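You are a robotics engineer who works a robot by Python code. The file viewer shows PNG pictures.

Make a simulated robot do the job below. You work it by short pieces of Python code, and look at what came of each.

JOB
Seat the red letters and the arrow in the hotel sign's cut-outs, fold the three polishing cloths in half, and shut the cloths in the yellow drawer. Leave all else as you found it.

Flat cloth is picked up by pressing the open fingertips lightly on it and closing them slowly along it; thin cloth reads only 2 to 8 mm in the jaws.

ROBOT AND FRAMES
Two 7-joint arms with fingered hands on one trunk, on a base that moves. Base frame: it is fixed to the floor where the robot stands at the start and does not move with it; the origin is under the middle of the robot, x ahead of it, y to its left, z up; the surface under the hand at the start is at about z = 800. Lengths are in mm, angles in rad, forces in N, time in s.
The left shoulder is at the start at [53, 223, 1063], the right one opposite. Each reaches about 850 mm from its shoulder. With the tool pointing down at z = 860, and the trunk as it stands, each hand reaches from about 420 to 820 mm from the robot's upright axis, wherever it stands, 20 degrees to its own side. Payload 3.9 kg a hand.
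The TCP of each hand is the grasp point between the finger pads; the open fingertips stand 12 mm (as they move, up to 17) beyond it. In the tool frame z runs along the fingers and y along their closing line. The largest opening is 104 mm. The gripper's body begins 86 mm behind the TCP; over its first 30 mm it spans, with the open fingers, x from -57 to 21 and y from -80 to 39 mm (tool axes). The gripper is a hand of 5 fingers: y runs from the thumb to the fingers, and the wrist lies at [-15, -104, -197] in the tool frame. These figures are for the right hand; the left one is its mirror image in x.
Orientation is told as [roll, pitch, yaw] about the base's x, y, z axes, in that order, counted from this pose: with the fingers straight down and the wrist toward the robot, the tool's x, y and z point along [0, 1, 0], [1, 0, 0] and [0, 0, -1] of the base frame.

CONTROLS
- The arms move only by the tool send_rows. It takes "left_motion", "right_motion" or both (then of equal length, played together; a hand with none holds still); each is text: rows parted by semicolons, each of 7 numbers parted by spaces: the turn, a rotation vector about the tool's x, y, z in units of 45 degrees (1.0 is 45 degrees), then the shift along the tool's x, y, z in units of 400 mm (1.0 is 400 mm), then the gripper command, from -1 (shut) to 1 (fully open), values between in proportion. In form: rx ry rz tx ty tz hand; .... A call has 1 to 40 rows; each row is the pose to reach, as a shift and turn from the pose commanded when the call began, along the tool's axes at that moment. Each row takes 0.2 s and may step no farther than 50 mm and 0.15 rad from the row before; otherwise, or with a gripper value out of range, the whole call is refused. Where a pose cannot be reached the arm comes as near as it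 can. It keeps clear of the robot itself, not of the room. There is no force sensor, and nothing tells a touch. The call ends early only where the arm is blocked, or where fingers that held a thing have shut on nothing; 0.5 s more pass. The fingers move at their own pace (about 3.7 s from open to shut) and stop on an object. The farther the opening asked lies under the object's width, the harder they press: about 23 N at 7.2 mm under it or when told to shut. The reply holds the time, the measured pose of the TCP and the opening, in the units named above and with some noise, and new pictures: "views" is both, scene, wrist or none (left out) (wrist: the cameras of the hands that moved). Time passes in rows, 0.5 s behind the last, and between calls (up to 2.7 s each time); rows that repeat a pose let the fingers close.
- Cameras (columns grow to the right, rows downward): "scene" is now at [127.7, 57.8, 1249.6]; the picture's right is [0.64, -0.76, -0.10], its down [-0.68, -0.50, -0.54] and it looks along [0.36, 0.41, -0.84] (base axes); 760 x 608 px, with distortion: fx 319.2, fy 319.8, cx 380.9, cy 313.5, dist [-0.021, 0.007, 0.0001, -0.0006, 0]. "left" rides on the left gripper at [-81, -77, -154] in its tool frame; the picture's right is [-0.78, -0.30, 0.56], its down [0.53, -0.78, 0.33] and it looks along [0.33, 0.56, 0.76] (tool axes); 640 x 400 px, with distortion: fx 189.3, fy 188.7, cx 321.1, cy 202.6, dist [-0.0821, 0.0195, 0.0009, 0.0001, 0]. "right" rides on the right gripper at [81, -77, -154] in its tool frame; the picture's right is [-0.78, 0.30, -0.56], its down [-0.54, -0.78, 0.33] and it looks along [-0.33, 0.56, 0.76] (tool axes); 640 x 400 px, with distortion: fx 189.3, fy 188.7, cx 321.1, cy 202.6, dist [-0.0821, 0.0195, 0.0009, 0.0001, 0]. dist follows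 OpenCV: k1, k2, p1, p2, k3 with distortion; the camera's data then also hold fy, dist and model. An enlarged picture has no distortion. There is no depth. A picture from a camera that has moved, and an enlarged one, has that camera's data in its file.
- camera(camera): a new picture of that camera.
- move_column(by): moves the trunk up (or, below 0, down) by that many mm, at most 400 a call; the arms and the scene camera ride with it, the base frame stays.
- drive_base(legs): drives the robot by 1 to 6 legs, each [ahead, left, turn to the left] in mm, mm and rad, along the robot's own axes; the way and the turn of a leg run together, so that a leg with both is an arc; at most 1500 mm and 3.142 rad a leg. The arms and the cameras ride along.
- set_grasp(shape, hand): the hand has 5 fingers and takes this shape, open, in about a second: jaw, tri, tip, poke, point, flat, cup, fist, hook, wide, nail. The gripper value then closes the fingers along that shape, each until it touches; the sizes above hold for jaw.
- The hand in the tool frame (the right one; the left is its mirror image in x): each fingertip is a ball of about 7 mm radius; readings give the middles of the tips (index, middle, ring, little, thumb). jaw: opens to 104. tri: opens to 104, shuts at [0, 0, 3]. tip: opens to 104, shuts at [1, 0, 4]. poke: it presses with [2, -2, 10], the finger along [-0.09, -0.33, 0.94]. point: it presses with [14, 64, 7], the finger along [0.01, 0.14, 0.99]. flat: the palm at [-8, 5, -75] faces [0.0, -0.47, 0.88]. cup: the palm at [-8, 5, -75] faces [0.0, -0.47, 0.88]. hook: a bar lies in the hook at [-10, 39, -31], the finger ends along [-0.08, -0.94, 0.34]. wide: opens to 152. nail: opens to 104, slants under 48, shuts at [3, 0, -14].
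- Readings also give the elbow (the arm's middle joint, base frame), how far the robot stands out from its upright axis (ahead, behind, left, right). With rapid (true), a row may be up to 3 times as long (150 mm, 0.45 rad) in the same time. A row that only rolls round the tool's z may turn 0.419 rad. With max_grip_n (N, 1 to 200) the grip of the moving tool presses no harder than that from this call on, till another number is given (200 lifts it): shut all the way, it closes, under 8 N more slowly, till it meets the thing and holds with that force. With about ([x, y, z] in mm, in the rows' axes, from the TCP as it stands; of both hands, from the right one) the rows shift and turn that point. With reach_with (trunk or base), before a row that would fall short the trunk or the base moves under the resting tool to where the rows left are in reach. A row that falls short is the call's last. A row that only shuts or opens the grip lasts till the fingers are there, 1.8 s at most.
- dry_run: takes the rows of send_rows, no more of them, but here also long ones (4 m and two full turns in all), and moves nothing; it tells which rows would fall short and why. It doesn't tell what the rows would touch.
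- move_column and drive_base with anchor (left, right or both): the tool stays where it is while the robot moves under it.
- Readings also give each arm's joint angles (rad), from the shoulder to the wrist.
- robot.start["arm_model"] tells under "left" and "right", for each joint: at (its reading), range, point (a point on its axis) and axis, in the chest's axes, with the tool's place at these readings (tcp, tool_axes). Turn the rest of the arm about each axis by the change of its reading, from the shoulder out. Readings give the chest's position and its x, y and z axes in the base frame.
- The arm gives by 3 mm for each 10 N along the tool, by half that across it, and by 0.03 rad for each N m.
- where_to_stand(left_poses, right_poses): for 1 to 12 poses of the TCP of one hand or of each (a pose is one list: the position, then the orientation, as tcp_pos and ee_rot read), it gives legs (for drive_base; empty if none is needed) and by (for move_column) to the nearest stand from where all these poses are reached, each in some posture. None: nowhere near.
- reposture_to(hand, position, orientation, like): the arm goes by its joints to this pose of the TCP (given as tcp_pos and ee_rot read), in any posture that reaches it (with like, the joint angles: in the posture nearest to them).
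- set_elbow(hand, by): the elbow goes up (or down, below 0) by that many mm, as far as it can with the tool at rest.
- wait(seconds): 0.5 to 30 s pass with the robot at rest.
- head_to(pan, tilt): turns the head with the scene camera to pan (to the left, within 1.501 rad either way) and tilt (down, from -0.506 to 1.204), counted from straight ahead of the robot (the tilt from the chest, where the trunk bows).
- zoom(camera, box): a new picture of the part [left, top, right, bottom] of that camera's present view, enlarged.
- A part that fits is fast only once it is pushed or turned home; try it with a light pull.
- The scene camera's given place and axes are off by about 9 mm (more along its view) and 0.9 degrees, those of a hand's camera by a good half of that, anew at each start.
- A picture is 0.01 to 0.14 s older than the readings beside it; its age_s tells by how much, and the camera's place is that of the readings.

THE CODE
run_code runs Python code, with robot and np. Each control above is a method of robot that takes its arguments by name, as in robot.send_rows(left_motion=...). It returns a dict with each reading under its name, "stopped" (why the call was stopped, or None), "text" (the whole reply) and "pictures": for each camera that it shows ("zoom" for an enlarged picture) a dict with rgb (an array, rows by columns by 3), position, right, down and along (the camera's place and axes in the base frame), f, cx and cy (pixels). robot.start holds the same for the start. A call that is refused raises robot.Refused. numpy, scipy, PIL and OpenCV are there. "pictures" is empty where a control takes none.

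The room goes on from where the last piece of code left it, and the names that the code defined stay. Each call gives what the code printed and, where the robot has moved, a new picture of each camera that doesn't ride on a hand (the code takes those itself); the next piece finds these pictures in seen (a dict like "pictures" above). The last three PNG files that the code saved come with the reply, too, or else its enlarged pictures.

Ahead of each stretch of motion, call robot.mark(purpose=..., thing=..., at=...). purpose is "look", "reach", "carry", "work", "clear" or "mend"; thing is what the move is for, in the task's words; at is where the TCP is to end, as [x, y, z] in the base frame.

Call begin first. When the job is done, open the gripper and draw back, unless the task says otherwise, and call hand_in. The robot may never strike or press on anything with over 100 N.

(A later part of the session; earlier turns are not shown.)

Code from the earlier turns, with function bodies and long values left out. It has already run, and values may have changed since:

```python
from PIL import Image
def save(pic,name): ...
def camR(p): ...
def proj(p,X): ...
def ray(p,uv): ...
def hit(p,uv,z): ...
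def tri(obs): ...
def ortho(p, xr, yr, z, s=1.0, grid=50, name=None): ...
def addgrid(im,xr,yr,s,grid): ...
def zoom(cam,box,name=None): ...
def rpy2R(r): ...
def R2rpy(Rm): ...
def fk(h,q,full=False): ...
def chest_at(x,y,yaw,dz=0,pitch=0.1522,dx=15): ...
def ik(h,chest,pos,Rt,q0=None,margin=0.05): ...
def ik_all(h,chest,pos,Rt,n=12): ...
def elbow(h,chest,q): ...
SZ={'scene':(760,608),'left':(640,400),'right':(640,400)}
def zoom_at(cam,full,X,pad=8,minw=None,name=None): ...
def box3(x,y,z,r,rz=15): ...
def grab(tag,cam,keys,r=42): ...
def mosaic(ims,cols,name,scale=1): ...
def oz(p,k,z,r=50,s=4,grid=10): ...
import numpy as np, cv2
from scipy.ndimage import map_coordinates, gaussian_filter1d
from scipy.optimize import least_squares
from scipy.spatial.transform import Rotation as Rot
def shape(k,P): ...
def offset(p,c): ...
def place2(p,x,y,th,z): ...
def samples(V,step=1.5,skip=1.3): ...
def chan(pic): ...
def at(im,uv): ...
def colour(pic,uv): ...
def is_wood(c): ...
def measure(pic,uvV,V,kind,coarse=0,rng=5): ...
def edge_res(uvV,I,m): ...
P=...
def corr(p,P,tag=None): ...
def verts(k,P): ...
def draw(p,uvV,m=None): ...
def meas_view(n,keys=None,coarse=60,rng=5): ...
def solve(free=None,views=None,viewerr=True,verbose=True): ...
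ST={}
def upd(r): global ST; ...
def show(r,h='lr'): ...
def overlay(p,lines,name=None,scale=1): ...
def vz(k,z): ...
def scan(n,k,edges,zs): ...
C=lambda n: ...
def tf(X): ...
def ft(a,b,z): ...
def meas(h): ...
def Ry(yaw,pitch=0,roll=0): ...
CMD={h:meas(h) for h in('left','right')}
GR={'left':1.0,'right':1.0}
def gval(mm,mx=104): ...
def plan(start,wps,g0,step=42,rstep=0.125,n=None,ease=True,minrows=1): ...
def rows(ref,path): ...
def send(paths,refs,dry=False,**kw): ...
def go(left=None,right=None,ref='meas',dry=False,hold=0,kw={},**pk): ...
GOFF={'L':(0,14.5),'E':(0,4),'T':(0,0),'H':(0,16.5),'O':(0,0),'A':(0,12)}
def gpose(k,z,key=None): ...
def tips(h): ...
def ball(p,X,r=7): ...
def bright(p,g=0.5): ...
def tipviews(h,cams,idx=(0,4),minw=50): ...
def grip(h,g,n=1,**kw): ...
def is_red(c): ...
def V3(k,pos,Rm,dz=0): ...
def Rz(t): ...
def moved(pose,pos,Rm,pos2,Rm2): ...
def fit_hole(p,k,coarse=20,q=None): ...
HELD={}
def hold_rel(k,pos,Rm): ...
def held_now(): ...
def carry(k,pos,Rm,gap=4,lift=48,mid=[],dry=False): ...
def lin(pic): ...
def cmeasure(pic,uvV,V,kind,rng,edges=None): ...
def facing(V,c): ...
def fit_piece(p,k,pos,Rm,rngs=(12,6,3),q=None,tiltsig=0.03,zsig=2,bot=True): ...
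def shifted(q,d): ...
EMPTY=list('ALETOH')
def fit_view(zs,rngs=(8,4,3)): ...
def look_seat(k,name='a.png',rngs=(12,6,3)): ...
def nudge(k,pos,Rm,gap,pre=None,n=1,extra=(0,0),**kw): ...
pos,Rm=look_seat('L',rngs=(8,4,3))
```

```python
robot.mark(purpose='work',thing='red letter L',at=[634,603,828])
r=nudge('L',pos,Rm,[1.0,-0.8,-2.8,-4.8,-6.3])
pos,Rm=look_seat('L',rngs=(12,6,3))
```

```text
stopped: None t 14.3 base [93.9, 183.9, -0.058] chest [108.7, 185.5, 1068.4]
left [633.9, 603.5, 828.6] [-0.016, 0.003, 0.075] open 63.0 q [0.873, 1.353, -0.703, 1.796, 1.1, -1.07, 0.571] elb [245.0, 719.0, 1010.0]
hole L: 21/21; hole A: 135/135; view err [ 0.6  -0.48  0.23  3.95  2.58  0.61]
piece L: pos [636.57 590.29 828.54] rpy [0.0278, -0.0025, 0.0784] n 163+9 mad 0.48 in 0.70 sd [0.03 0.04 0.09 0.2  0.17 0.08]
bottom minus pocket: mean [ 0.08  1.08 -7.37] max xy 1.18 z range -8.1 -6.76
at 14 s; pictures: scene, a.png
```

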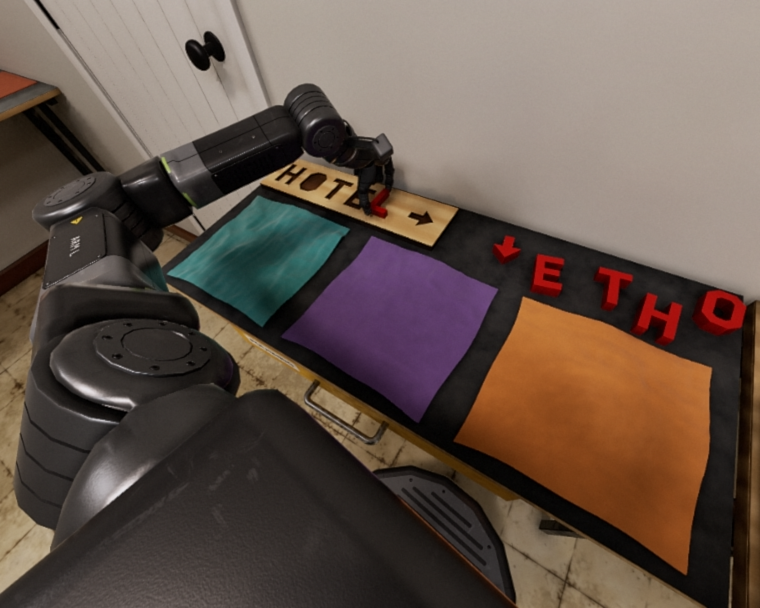

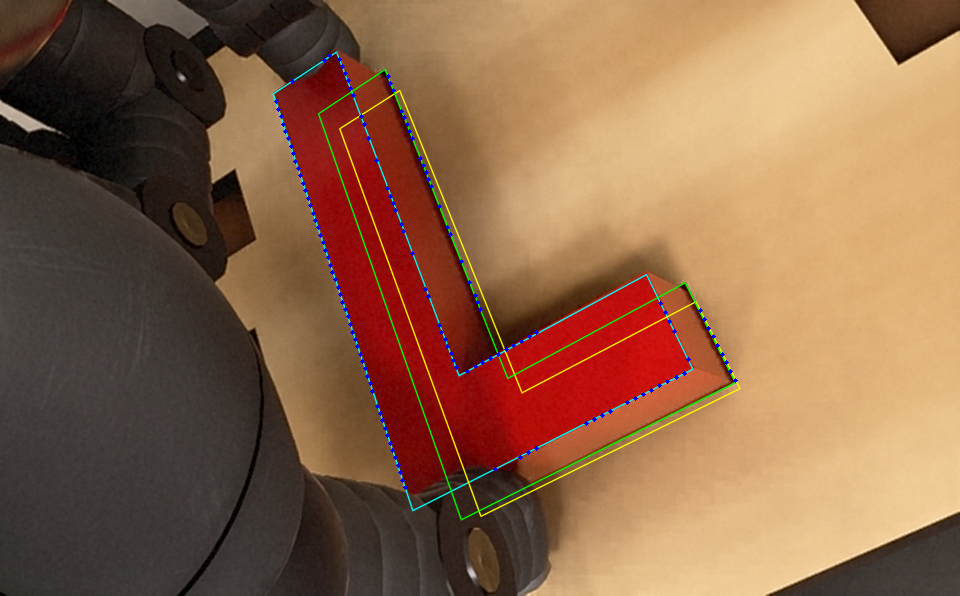

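```python
def check(k,cam='left',name=None,ref=True):
    key='s'+k; pos=np.array([P[key+'_x'],P[key+'_y'],P['zs']+14]); Rm=Rz(P[key+'_t'])
    full=robot.camera(camera=cam)['pictures'][cam]; full['cam']=cam
    z=zoom_at(cam,full,np.r_[V3(k,pos,Rm),verts(key,P)],pad=10); zs={}
    for o in EMPTY:
        uv=proj(full,verts('s'+o,P)); W,H=SZ[cam]
        if o!=k and np.all(np.isfinite(uv)) and uv.min()>5 and uv[:,0].max()<W-5 and uv[:,1].max()<H-5 and abs(P['s'+o+'_y']-P[key+'_y'])<170: zs[o]=zoom_at(cam,full,verts('s'+o,P),pad=8)
    zs[k]=z
    d,good=fit_view(zs); q=shifted(corr(z,P),d)
    p2,R2,m=fit_piece(z,k,pos,Rm,(12,6,3),q=q,bot=False)
    print('  offset from seated:',(p2-pos).round(2),'top z range',(V3(k,p2,R2)[:,2]-pos[2]).min().round(2),(V3(k,p2,R2)[:,2]-pos[2]).max().round(2))
    im=overlay(bright(q,0.7),[(V3(k,pos,Rm),(0,255,255)),(verts(key,P),(0,255,0))],scale=1.3)
    if name: Image.fromarray(im).save(name)
    return p2,R2
check('L','left','a.png'); check('L','scene','b.png');
```

```text
hole A: 135/135; hole E: 24/32; hole T: 65/66; hole L: 23/29; view err [ 0.61  0.32  0.27 -0.01  2.79 -1.02]
piece L: pos [636.06 589.6  830.27] rpy [-0.0062, 0.0008, 0.0777] n 159+0 mad 0.21 in 0.84 sd [0.06 0.07 0.17 0.28 0.15 0.07]
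  offset from seated: [-0.43 -0.15  0.29] top z range 0.13 0.45
hole A: 135/135; hole E: 152/156; hole T: 184/184; hole L: 6/8; view err [ 0.28 -0.27 -0.86  0.75 -0.66  0.57]
piece L: pos [635.89 589.69 829.91] rpy [-0.0004, 0.0092, 0.0871] n 149+0 mad 0.18 in 0.95 sd [0.82 0.7  0.83 0.23 0.19 0.13]
  offset from seated: [-0.6  -0.06 -0.07] top z range -0.39 0.25
at 14 s; pictures: a.png, b.png
```

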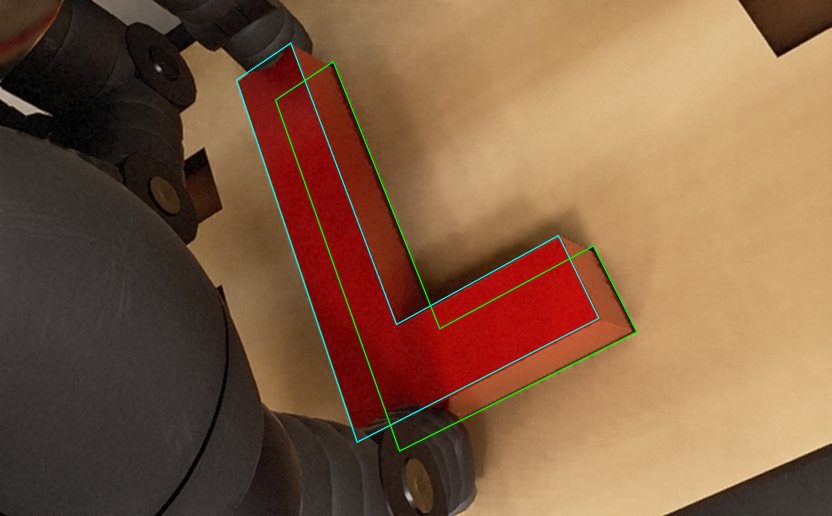

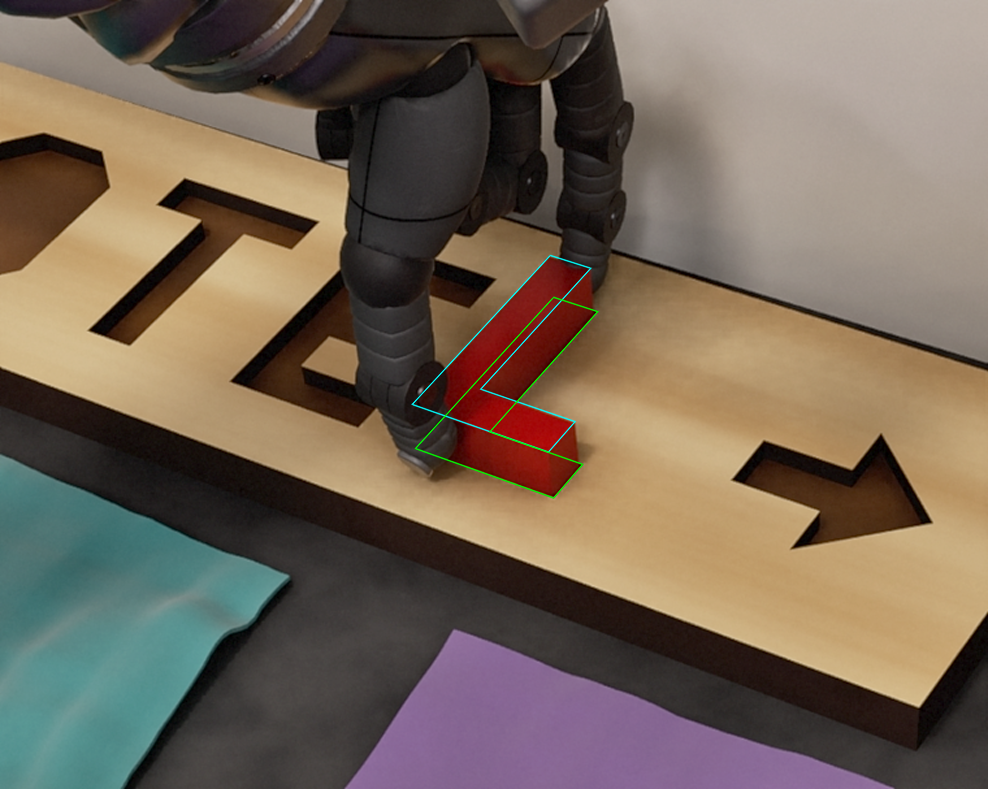

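```python
EMPTY.remove('L')
def release(k,op=84):
    robot.mark(purpose='clear',thing={'A':'red arrow'}.get(k,'red letter '+k),at=(meas('left')[0]+[0,0,40]).round().tolist())
    return grip('left',gval(op))
def fetch(k,op=84,dz=-2,mid=[],dry=False,lift=872,stop=0):
    p,t=gpose(k,P['zt']+dz); p0,R0=meas('left'); R1=Ry(t); d=p-p0; d[2]=0; u=d/np.linalg.norm(d); g=gval(op)
    Rint=lambda f:Rot.from_rotvec(f*Rot.from_matrix(R1@R0.T).as_rotvec()).as_matrix()@R0
    b=p0+u*35; b[2]=lift; c=p-u*35; c[2]=lift-6
    W=[(p0+[0,0,27],R0,GR['left']),(b,Rint(.1),GR['left'])]+mid+[(c,Rint(.95),g),(p+[0,0,max(26,stop)],R1,g)]+([] if stop else [(p,R1,g)])
    if not dry: robot.mark(purpose='reach',thing={'A':'red arrow'}.get(k,'red letter '+k),at=p.round().tolist())
    return go(W,dry=dry,step=38)
fetch('H',dry=True)
release('L')
r=fetch('H')
def look_pick(k,name='a.png',pos=None):
    full=robot.camera(camera='left')['pictures']['left']; full['cam']='left'
    pos=np.array([P[k+'_x'],P[k+'_y'],P['zt']]); Rm=Rz(P[k+'_t'])
    z=zoom_at('left',full,np.r_[V3(k,pos,Rm),V3(k,pos,Rm,-20)],pad=16); q=corr(z,P)
    pos,Rm,m=fit_piece(z,k,pos,Rm,(14,7,3),tiltsig=0.01); hold_rel(k,pos,Rm)
    T=tips('left')[[0,4]]; print('tips in piece frame',((T-pos)@Rm).round(1).tolist())
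    im=overlay(bright(q,0.6),[(V3(k,pos,Rm),(0,255,255))]+[(ball(q,X),(0,255,0)) for X in T],scale=1.2)
    Image.fromarray(im).save(name); return pos,Rm
pos,Rm=look_pick('H')
```

```text
every row is in reach
left fingertips at the last pose, as now bent (base frame): [[679.0, 104.0, 812.0], [637.0, 112.0, 874.0], [634.0, 128.0, 882.0], [633.0, 140.0, 887.0], [602.0, 102.0, 813.0]]
stopped: None t 15.9 base [93.9, 183.9, -0.058] chest [108.8, 185.6, 1068.3]
left [634.1, 603.5, 827.8] [-0.016, 0.003, 0.075] open 83.4 q [0.871, 1.351, -0.703, 1.794, 1.1, -1.068, 0.571] elb [245.0, 718.0, 1010.0]
stopped: None t 20.2 base [93.9, 183.9, -0.058] chest [109.9, 183.2, 1067.8]
left [640.1, 103.5, 817.1] [0.002, 0.0, 0.026] open 83.4 q [1.367, 0.115, -1.281, 1.571, 0.564, -1.677, 1.33] elb [470.0, 407.0, 954.0]
piece H: pos [641.88  86.44 820.79] rpy [0.0011, -0.0019, 0.0324] n 264+74 mad 0.12 in 0.98 sd [0.02 0.02 0.04 0.07 0.08 0.04]
tips in piece frame [[47.8, 16.8, -7.6], [-52.0, 17.8, -6.4]]
at 20 s; pictures: scene, a.png
```

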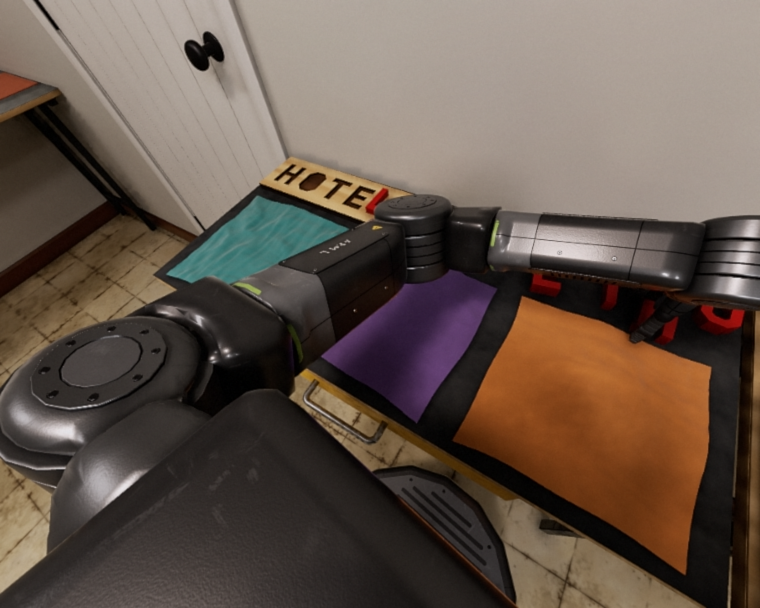

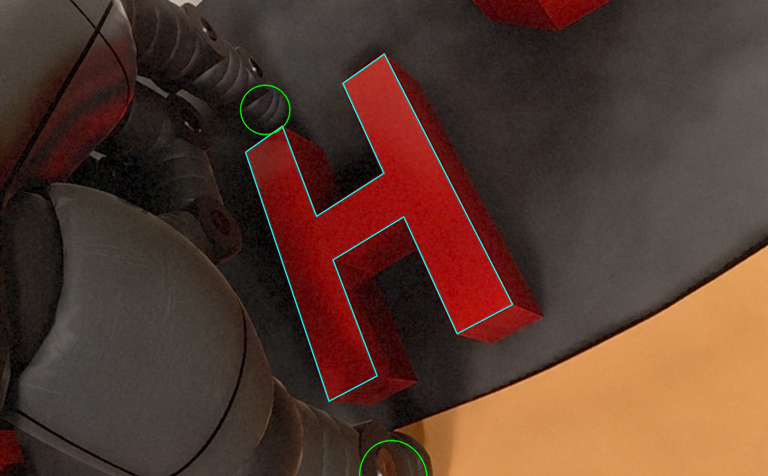

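```python
def pinch(k,pos,Rm,dz=-1.5,force=12):
    tp,tR=meas('left'); want=pos+Rm@np.array([GOFF[k][0],GOFF[k][1],dz]); print('fix',(want-tp).round(1))
    path=[(want,tR,GR['left']),(want,tR,-1)] if np.abs(want-tp).max()>1.2 else [(tp,tR,-1)]
    return send({'left':path},{'left':(tp,tR)},max_grip_n=force)
r=pinch('H',pos,Rm)
pos,Rm=look_pick('H')
carry('H',pos,Rm,dry=True,gap=5,lift=56);
```

```text
fix [ 1.2 -0.6  2.2]
stopped: None t 21.8 base [93.9, 183.9, -0.058] chest [109.8, 183.1, 1067.8]
left [640.9, 102.5, 819.3] [0.002, 0.0, 0.024] open 64.4 q [1.37, 0.112, -1.279, 1.566, 0.565, -1.679, 1.326] elb [471.0, 406.0, 955.0]
piece H: pos [640.3   86.2  820.92] rpy [0.0003, -0.0023, 0.0277] n 250+78 mad 0.13 in 0.97 sd [0.02 0.02 0.04 0.07 0.1  0.04]
tips in piece frame [[38.3, 15.6, -5.4], [-39.1, 17.2, -4.5]]
every row is in reach
left fingertips at the last pose, as now bent (base frame): [[651.0, 870.0, 836.0], [608.0, 876.0, 892.0], [604.0, 892.0, 900.0], [603.0, 903.0, 906.0], [573.0, 864.0, 837.0]]
at 22 s; pictures: scene, a.png
```

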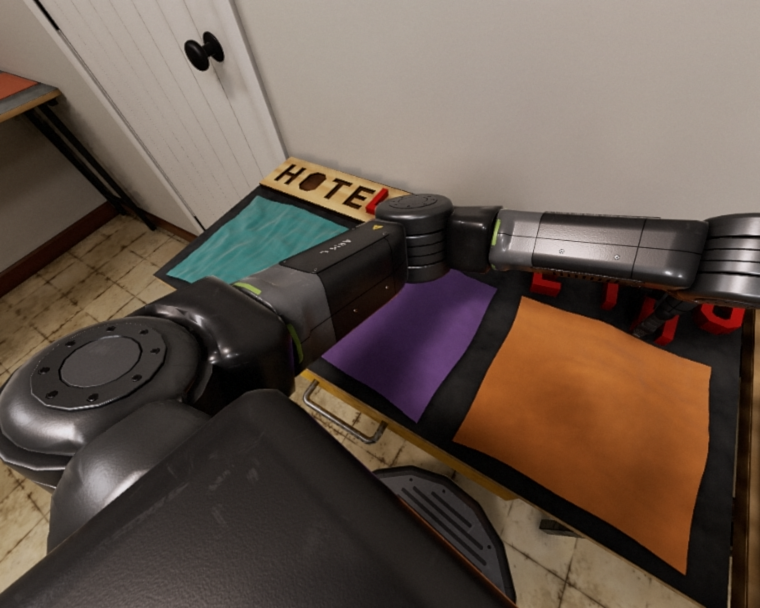

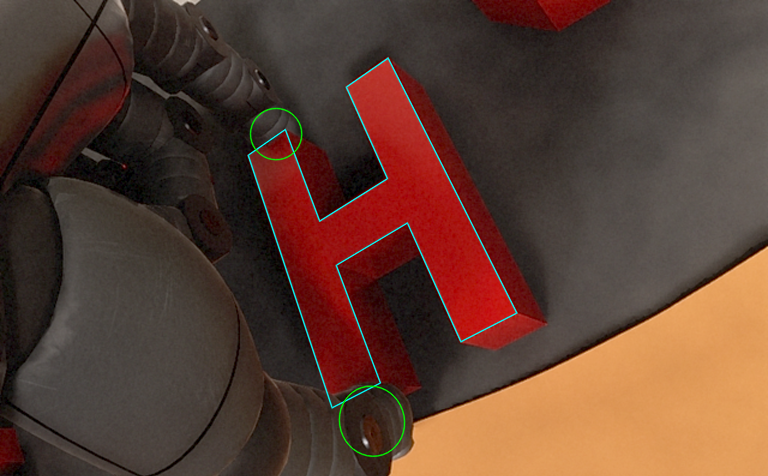

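```python
r=carry('H',pos,Rm,gap=5,lift=56)
pos,Rm=look_seat('H')
```

```text
stopped: None t 27.9 base [93.9, 183.9, -0.058] chest [108.9, 186.3, 1068.2]
left [613.0, 867.8, 840.4] [0.007, 0.0, 0.075] open 61.9 q [1.173, 1.405, -0.937, 0.923, 1.71, -0.993, -0.459] elb [244.0, 722.0, 1036.0]
hole H: 97/100; hole T: 184/184; hole O: 158/158; view err [0.26 0.47 0.21 0.04 0.33 0.48]
piece H: pos [613.41 851.32 841.83] rpy [0.0396, 0.0009, 0.077] n 254+112 mad 0.19 in 0.97 sd [0.02 0.02 0.04 0.06 0.09 0.04]
bottom minus pocket: mean [-3.51  0.89  5.87] max xy 3.56 z range 4.93 6.81
at 28 s; pictures: scene, a.png
```

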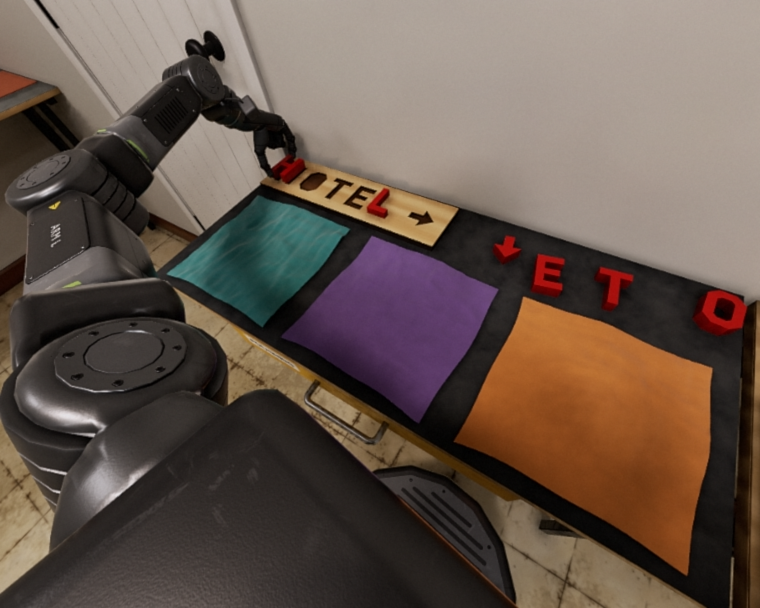

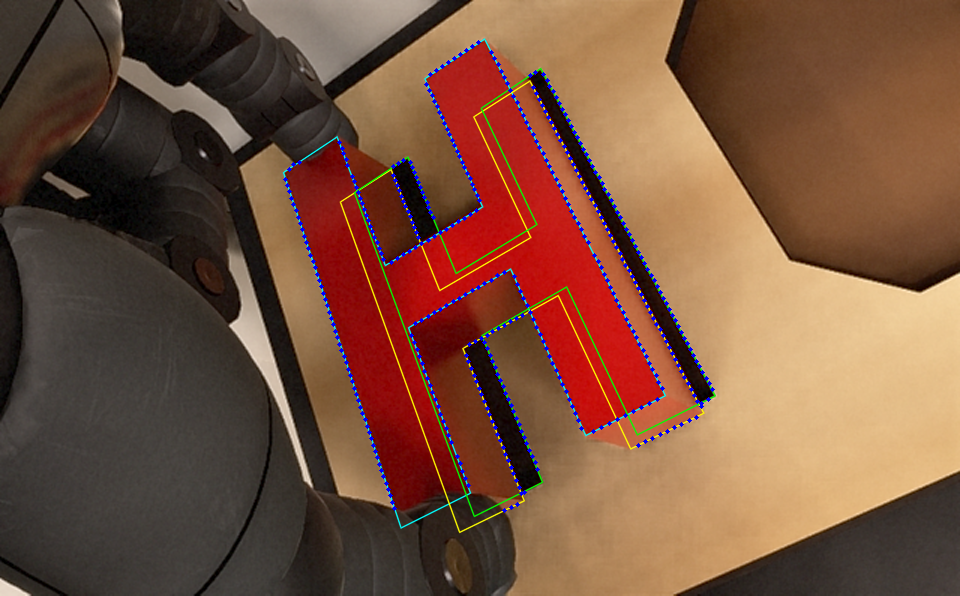

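```python
r=nudge('H',pos,Rm,[3.0,1.3])
pos,Rm=look_seat('H',rngs=(8,4,3))
```

```text
stopped: None t 28.7 base [93.9, 183.9, -0.058] chest [108.8, 186.3, 1068.2]
left [615.8, 867.2, 835.0] [-0.037, 0.003, 0.075] open 61.9 q [1.182, 1.368, -0.923, 0.848, 1.742, -1.025, -0.503] elb [254.0, 719.0, 1031.0]
hole H: 6/9; hole T: 184/184; hole O: 158/158; view err [ 0.13  0.58  0.02 -0.74  0.04  0.89]
piece H: pos [616.11 850.78 837.29] rpy [-0.0096, 0.0073, 0.0785] n 254+112 mad 0.24 in 0.89 sd [0.02 0.02 0.05 0.07 0.1  0.04]
bottom minus pocket: mean [-0.86 -0.65  1.31] max xy 0.96 z range 0.85 1.78
at 29 s; pictures: scene, a.png
```

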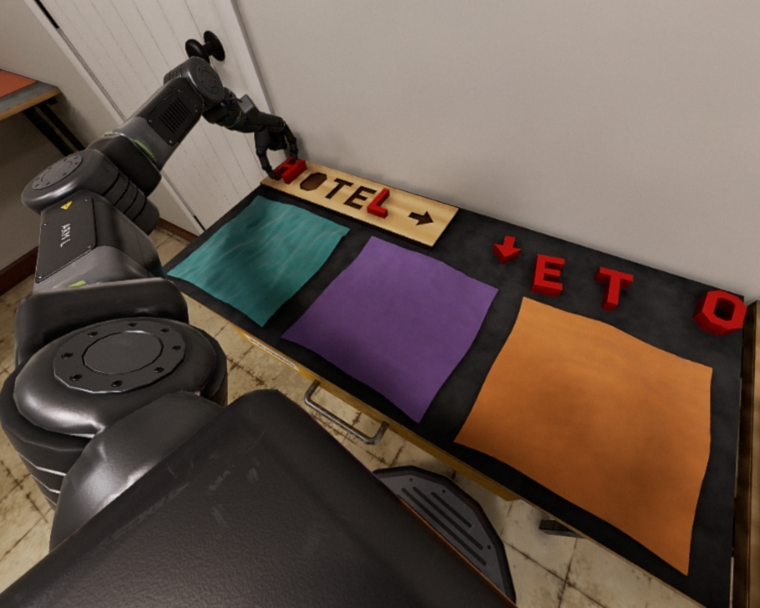

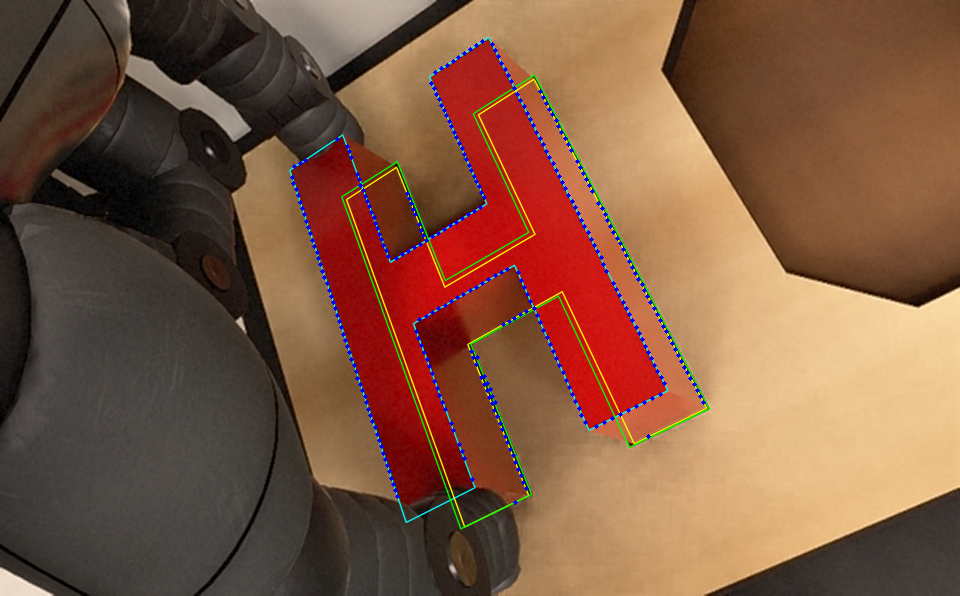

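```python
def look_in(k,name='a.png'):
    pos,Rm=held_now(); full=robot.camera(camera='left')['pictures']['left']; full['cam']='left'
    Vh=verts('s'+k,P); z=zoom_at('left',full,np.r_[V3(k,pos,Rm),Vh],pad=10); zs={}
    for o in EMPTY:
        if o!=k and -170<P['s'+o+'_y']-P['s'+k+'_y']<0: zs[o]=zoom_at('left',full,verts('s'+o,P),pad=8)
    d=fit_view(zs)[0] if zs else HELD.get('d',np.zeros(6)); q=shifted(corr(z,P),d)
    pos,Rm,m=fit_piece(z,k,pos,Rm,(12,6,3),q=q,bot=False); hold_rel(k,pos,Rm)
    B=V3(k,pos,Rm,-20); tgt=place2(shape(k,P),P['s'+k+'_x'],P['s'+k+'_y'],P['s'+k+'_t'],P['zs'])
    zr=B[:,2]-P['zs']; print('bottom minus pocket: mean',(B-tgt).mean(0).round(2),'z range',zr.min().round(2),zr.max().round(2))
    Image.fromarray(overlay(bright(q,0.7),[(V3(k,pos,Rm),(0,255,255)),(Vh,(0,255,0))],scale=1.3)).save(name)
    return pos,Rm,zr
def down(d,n=2):
    p,Rm=CMD['left']; return send({'left':[(p-[0,0,d*(i+1)/n],Rm,GR['left']) for i in range(n)]},{'left':(p,Rm)})
def insert(k,pos,Rm):
    robot.mark(purpose='work',thing={'A':'red arrow'}.get(k,'red letter '+k),at=(meas('left')[0]-[0,0,7]).round().tolist())
    nudge(k,pos,Rm,[1.0,-0.8,-2.8]); pos,Rm,zr=look_in(k)
    if zr.max()<-1.2:
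        down(6.4+zr.mean()); pos,Rm,zr=look_in(k)
    return pos,Rm,zr
pos,Rm,zr=insert('H',pos,Rm)
```

```text
stopped: None t 29.5 base [93.9, 183.9, -0.058] chest [108.5, 186.0, 1068.3]
left [616.6, 867.4, 833.5] [-0.033, -0.005, 0.075] open 62.7 q [1.169, 1.372, -0.922, 0.853, 1.751, -1.007, -0.504] elb [253.0, 719.0, 1031.0]
hole T: 184/184; hole O: 158/158; view err [ 0.03  0.62 -0.06 -1.38 -0.67  0.89]
piece H: pos [618.1  850.59 836.14] rpy [-0.0261, -0.0012, 0.1046] n 254+0 mad 0.20 in 0.95 sd [0.05 0.04 0.1  0.19 0.14 0.06]
bottom minus pocket: mean [ 1.34 -1.15  0.17] z range -0.47 0.81
at 30 s; pictures: scene, a.png
```

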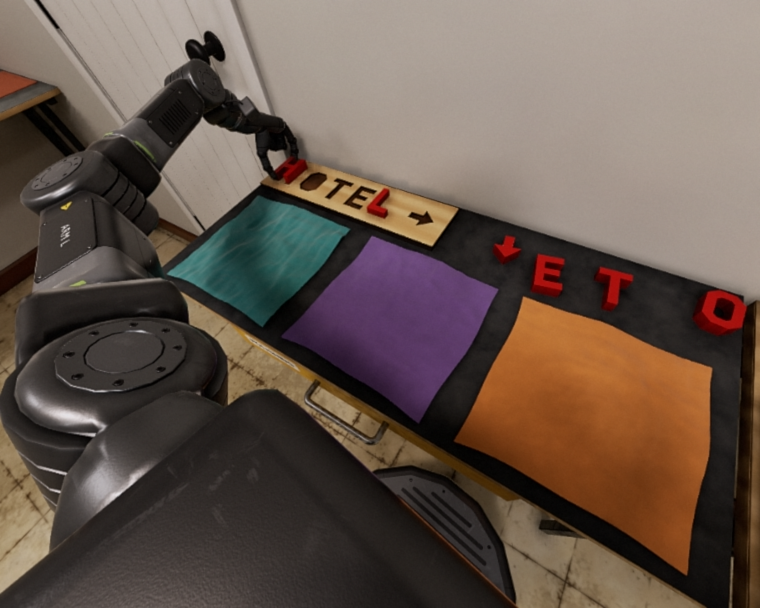

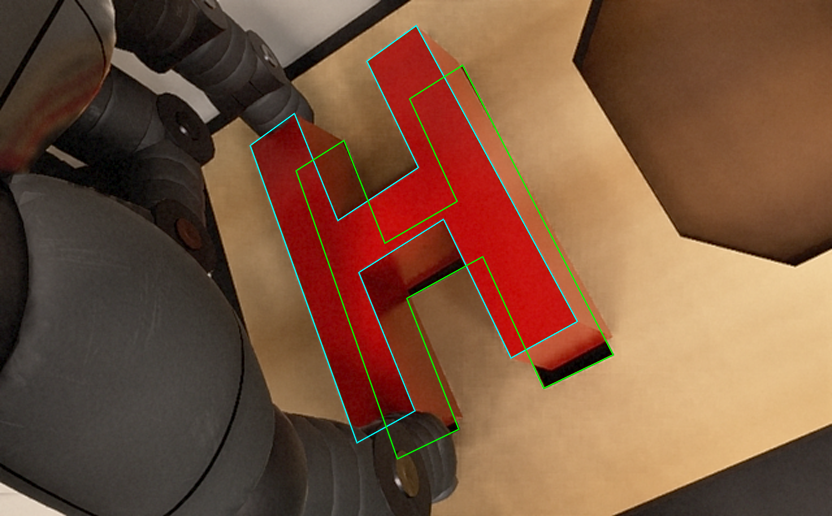

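```python
print(ST['left_fingertips'][0],ST['left_fingertips'][4])
def nudge(k,pos,Rm,gaps,ref='meas',extra=(0,0),**kw):
    key='s'+k; tp=np.array([P[key+'_x']+extra[0],P[key+'_y']+extra[1],P['zs']+20]); path=[]
    for g in gaps:
        T=moved(meas('left'),pos,Rm,tp+[0,0,g],Rz(P[key+'_t'])); path.append((T[0],T[1],GR['left']))
    r=send({'left':path},{'left':meas('left') if ref=='meas' else CMD['left']},**kw); print('tips',r['left_fingertips'][0],r['left_fingertips'][4]); return r
robot.mark(purpose='mend',thing='red letter H',at=[616,868,835])
nudge('H',pos,Rm,[1.2,1.2],ref='cmd')
pos,Rm=look_seat('H',rngs=(10,5,3))
```

```text
[-0.5, 37.3, 3.7] [-1.9, -39.6, 3.5]
stopped: None t 30.0 base [93.9, 183.9, -0.058] chest [108.9, 186.4, 1068.1]
left [616.3, 867.7, 834.5] [-0.01, -0.009, 0.049] open 61.0 q [1.164, 1.379, -0.922, 0.871, 1.749, -1.002, -0.527] elb [251.0, 720.0, 1032.0]
tips [-0.5, 37.3, 3.7] [-1.3, -39.6, 2.4]
hole H: 58/61; hole T: 184/184; hole O: 158/158; view err [ 0.52  0.49  0.14 -0.92  0.51  0.88]
piece H: pos [617.38 850.9  836.48] rpy [0.0151, -0.0092, 0.0756] n 254+112 mad 0.24 in 0.91 sd [0.02 0.02 0.05 0.07 0.1  0.05]
bottom minus pocket: mean [ 0.7  -0.01  0.5 ] max xy 0.73 z range -0.16 1.16
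at 30 s; pictures: scene, a.png
```

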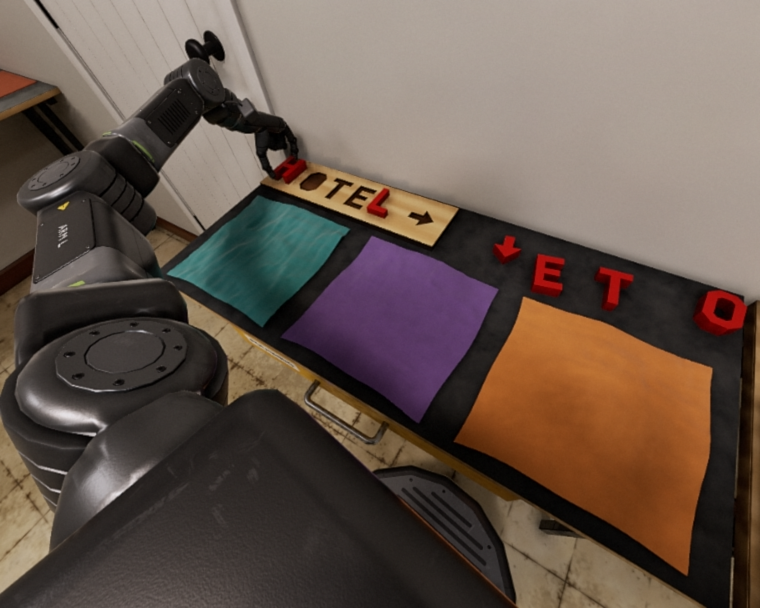

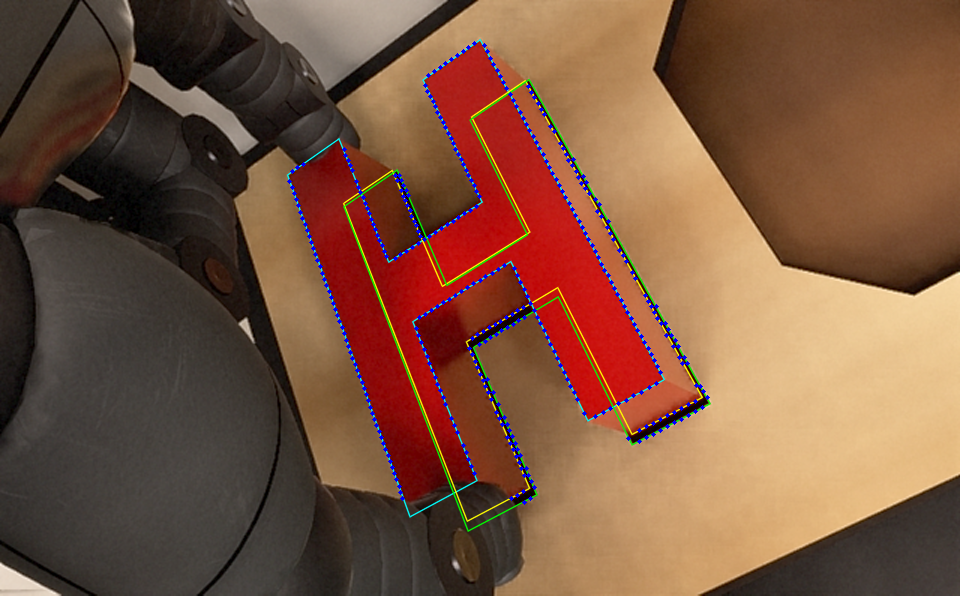

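```python
def slide(ds):
    p,Rm=CMD['left']; r=send({'left':[(p+np.array(d,float),Rm,GR['left']) for d in ds]},{'left':(p,Rm)}); print('tips',r['left_fingertips'][0],r['left_fingertips'][4]); return r
robot.mark(purpose='work',thing='red letter H',at=[616,868,828])
slide([(-0.75,0,0),(-0.75,0,-1.5),(-0.75,0,-3.2)])
pos,Rm,zr=look_in('H')
if zr.max()<-1.0:
    down(6.4+zr.mean()); pos,Rm,zr=look_in('H')
```

```text
stopped: None t 31.0 base [93.9, 183.9, -0.058] chest [108.9, 186.4, 1068.2]
left [615.3, 867.8, 831.2] [-0.009, -0.009, 0.049] open 61.0 q [1.15, 1.382, -0.922, 0.874, 1.758, -0.99, -0.531] elb [250.0, 720.0, 1031.0]
tips [-0.5, 37.3, 3.7] [-1.3, -39.6, 2.4]
hole T: 184/184; hole O: 158/158; view err [ 0.11  0.62 -0.07 -1.28 -0.64  1.04]
piece H: pos [616.13 851.05 833.24] rpy [0.0141, -0.0068, 0.076] n 254+0 mad 0.20 in 0.96 sd [0.05 0.04 0.1  0.2  0.15 0.06]
bottom minus pocket: mean [-0.59  0.12 -2.74] z range -3.3 -2.18
stopped: None t 31.7 base [93.9, 183.9, -0.058] chest [109.0, 186.4, 1068.2]
left [615.3, 867.9, 828.3] [-0.01, -0.009, 0.049] open 61.6 q [1.143, 1.382, -0.922, 0.874, 1.765, -0.983, -0.532] elb [250.0, 720.0, 1031.0]
hole T: 184/184; hole O: 158/158; view err [ 0.12  0.67 -0.1  -1.14 -0.42  0.63]
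piece H: pos [616.02 851.93 830.86] rpy [-0.0295, -0.0109, 0.0665] n 254+0 mad 0.22 in 0.92 sd [0.06 0.04 0.11 0.18 0.15 0.06]
bottom minus pocket: mean [-0.56  0.13 -5.11] z range -6.16 -4.06
at 32 s; pictures: scene, a.png
```

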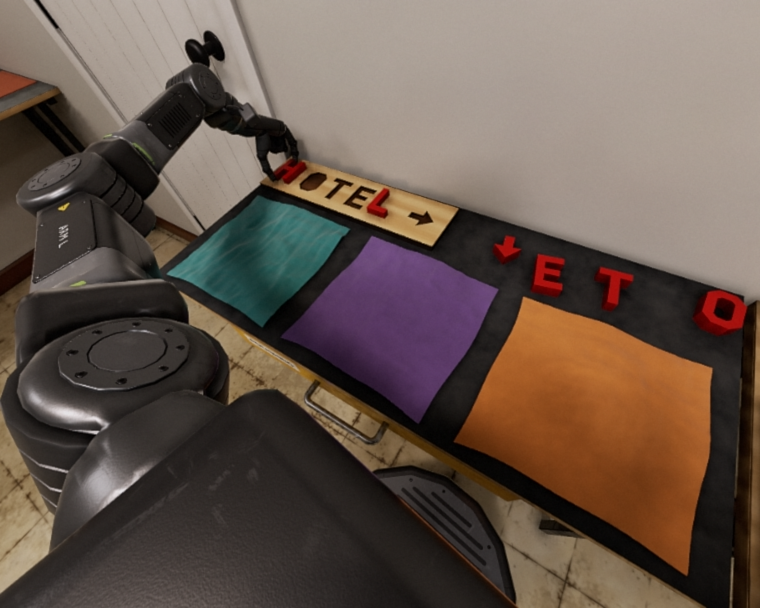

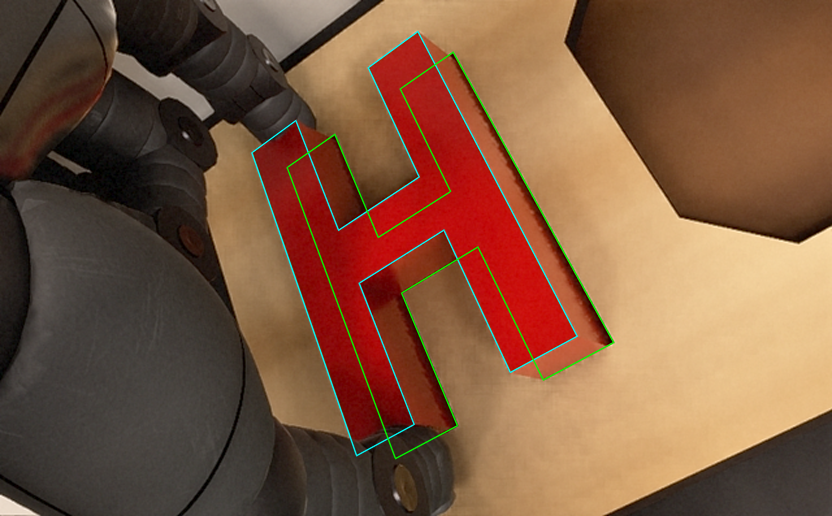

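```python
release('H'); EMPTY.remove('H')
check('H','left','a.png'); check('L','scene','b.png');
```

```text
stopped: None t 33.3 base [93.9, 183.9, -0.058] chest [108.8, 186.3, 1068.2]
left [615.9, 867.7, 827.8] [-0.01, -0.009, 0.049] open 82.3 q [1.145, 1.377, -0.922, 0.869, 1.763, -0.983, -0.534] elb [251.0, 720.0, 1030.1]
hole T: 184/184; hole O: 158/158; hole H: 76/77; view err [ 0.18  0.26  0.15 -0.16  0.22  0.81]
piece H: pos [616.11 851.65 830.12] rpy [-0.0003, 0.0005, 0.0696] n 264+0 mad 0.24 in 0.95 sd [0.04 0.04 0.09 0.16 0.13 0.06]
  offset from seated: [-0.72  0.43  0.14] top z range 0.11 0.16
hole A: 135/135; hole E: 255/255; hole T: 169/184; hole L: 0/0; view err [ 0.3  -0.09 -0.3   0.57  0.05  0.13]
piece L: pos [636.   589.53 830.2 ] rpy [-0.0002, 0.0003, 0.079] n 173+0 mad 0.05 in 1.00 sd [0.55 0.48 0.56 0.16 0.1  0.08]
  offset from seated: [-0.49 -0.22  0.22] top z range 0.2 0.23
at 33 s; pictures: scene, a.png, b.png
```

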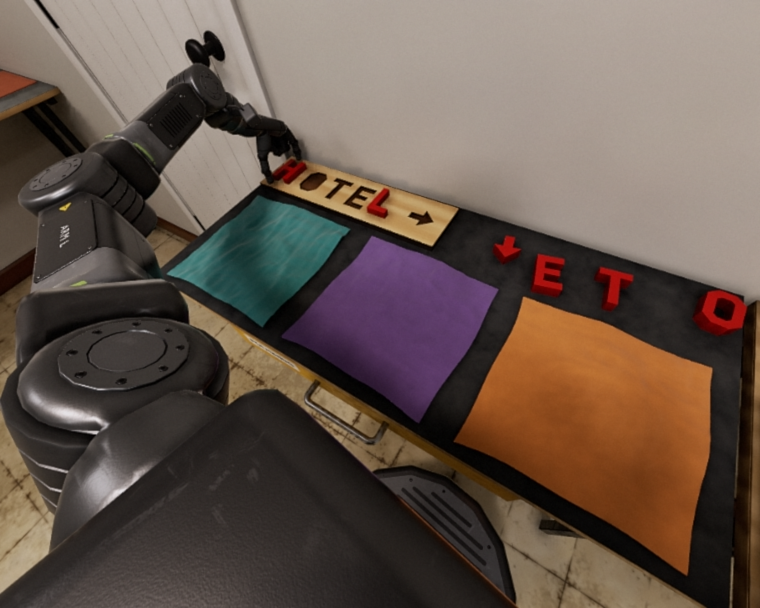

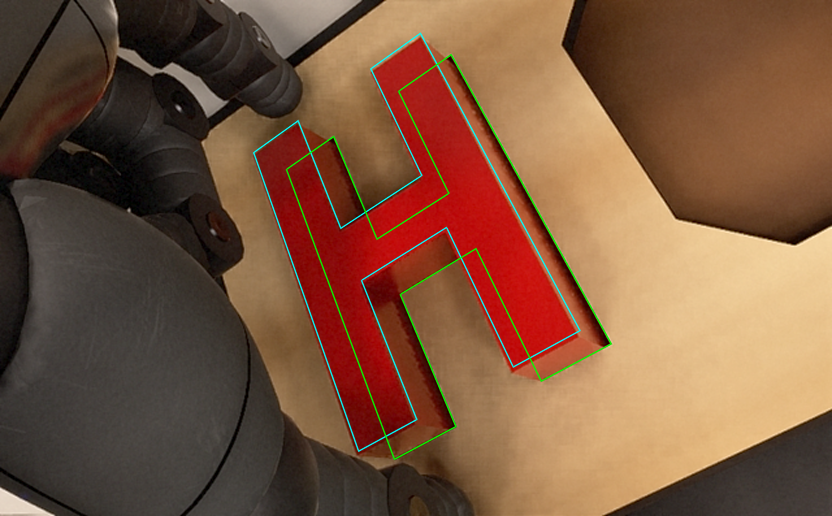

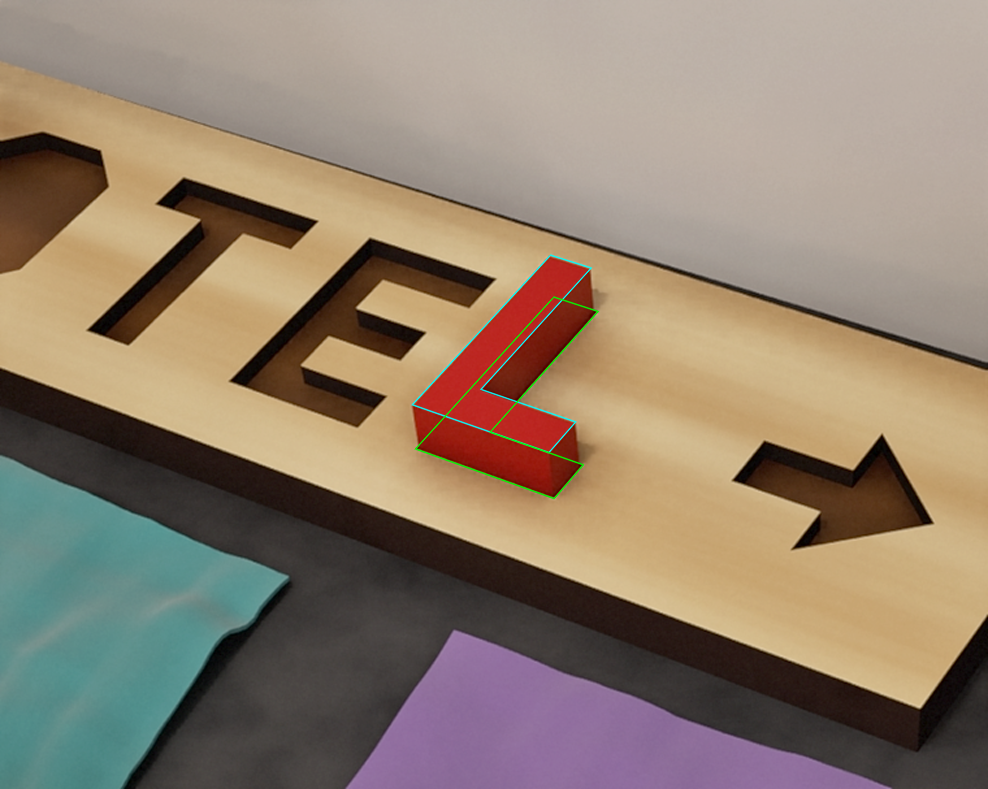

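```python
tp,tR=meas('left'); full=robot.camera(camera='scene')['pictures']['scene']
z=zoom_at('scene',full,[tp+tR@np.array([0,y,zz]) for y in(-70,80) for zz in(-130,20)],pad=3); q=bright(corr(z,P),0.6)
def planeview(q,org,ea,eb,ar,br,s=4,grid=10):
    A,B=np.meshgrid(np.arange(ar[0],ar[1],1/s),np.arange(br[0],br[1],1/s)); X=org+A[...,None]*ea+B[...,None]*eb
    uv=np.nan_to_num(proj(q,X),nan=-9).astype(np.float32); im=cv2.remap(q['rgb'],uv[...,0],uv[...,1],cv2.INTER_CUBIC); ov=im.copy()
    for a in np.arange(np.ceil(ar[0]/grid)*grid,ar[1],grid): c=int((a-ar[0])*s); cv2.line(ov,(c,0),(c,im.shape[0]),(0,255,255),1)
    for b in np.arange(np.ceil(br[0]/grid)*grid,br[1],grid): c=int((b-br[0])*s); cv2.line(ov,(0,c),(im.shape[1],c),(0,255,255),1)
    im=cv2.addWeighted(im,.75,ov,.25,0)
    for a in np.arange(np.ceil(ar[0]/grid)*grid,ar[1],grid): cv2.putText(im,str(int(a)),(int((a-ar[0])*s)+1,10),0,.35,(255,255,0),1)
    for b in np.arange(np.ceil(br[0]/grid)*grid,br[1],grid): cv2.putText(im,str(int(b)),(1,int((b-br[0])*s)-1),0,.35,(255,255,0),1)
    return im
Image.fromarray(planeview(q,tp+tR@np.array([-2,0,0]),tR[:,1],tR[:,2],(-90,90),(-140,30))).save('a.png')
print(ST['left_fingertips'])
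z=zoom_at('scene',full,box3(740,10,810,50),name='c.png'); ortho(corr(z,P),(640,800),(-70,110),P['zt']-20,4,10,'b.png');
```

```text
[[-0.3, 49.2, 3.9], [8.3, -3.5, -47.5], [25.2, -5.9, -58.4], [37.1, -7.2, -64.0], [-0.8, -49.8, 3.4]]
at 33 s; pictures: a.png, c.png, b.png
```

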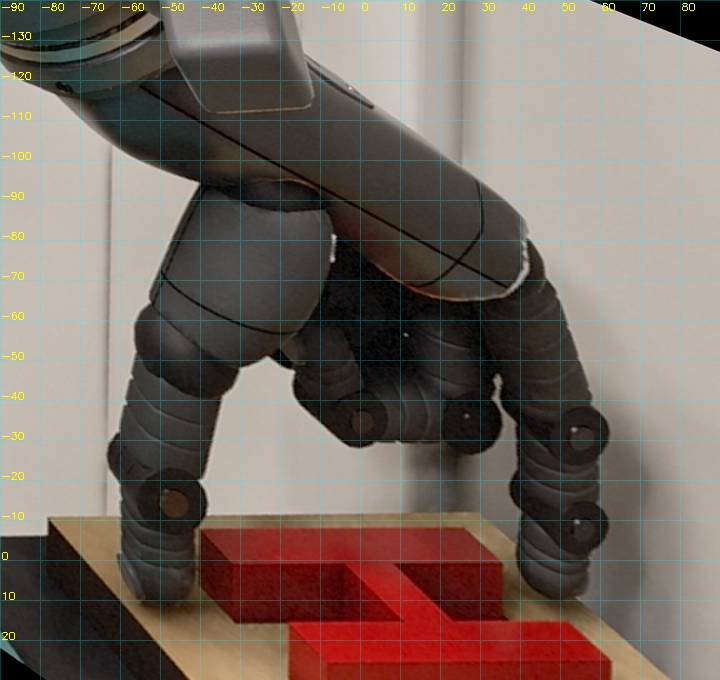

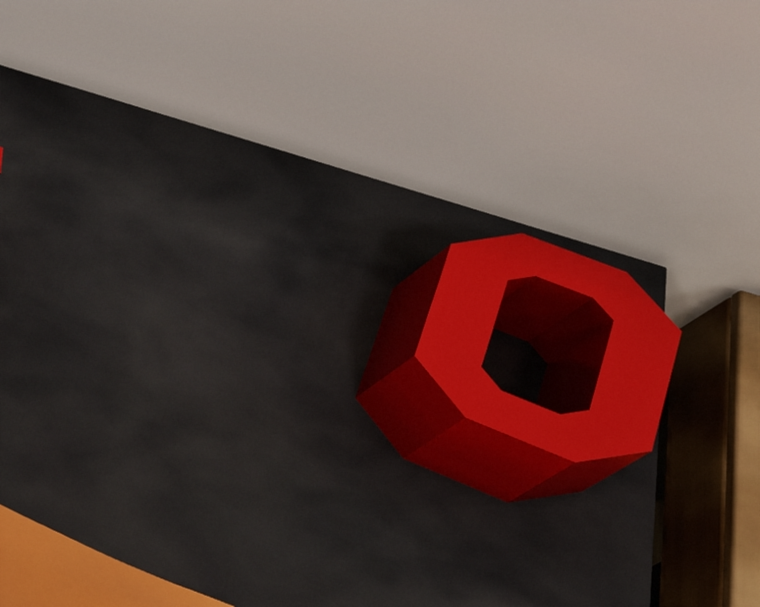

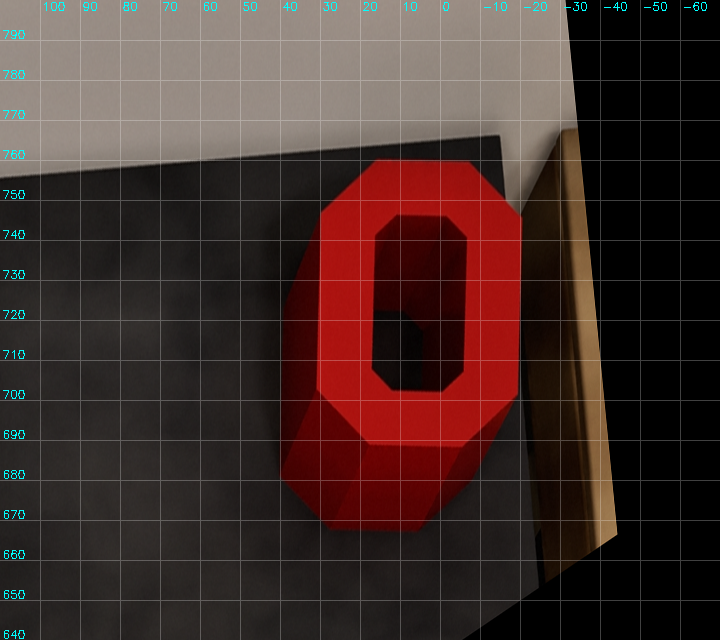

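```python
GOFF['O']=(-1.5,0)
mid=[([645,400,880],Ry(0.03),gval(79))]
r=fetch('O',op=79,dry=True,mid=mid,stop=24)
r=fetch('O',op=79,mid=mid,stop=24)
pos,Rm=look_pick('O')
```

```text
every row is in reach
left fingertips at the last pose, as now bent (base frame): [[745.0, 14.0, 838.0], [692.0, 25.0, 890.0], [691.0, 41.0, 901.0], [690.0, 53.0, 907.0], [647.0, 17.0, 840.0]]
stopped: None t 39.6 base [93.9, 183.9, -0.058] chest [110.3, 182.6, 1067.1]
left [695.8, 16.5, 842.5] [0.004, 0.009, -0.028] open 78.7 q [1.616, -0.162, -1.461, 1.028, 0.815, -1.403, 1.244] elb [475.0, 315.0, 1030.0]
piece O: pos [701.1   16.36 820.9 ] rpy [0.0005, -0.0002, -0.0256] n 155+64 mad 0.11 in 1.00 sd [0.02 0.02 0.05 0.09 0.09 0.08]
tips in piece frame [[42.4, -0.3, 16.7], [-52.6, -1.3, 19.1]]
at 40 s; pictures: scene, a.png
```

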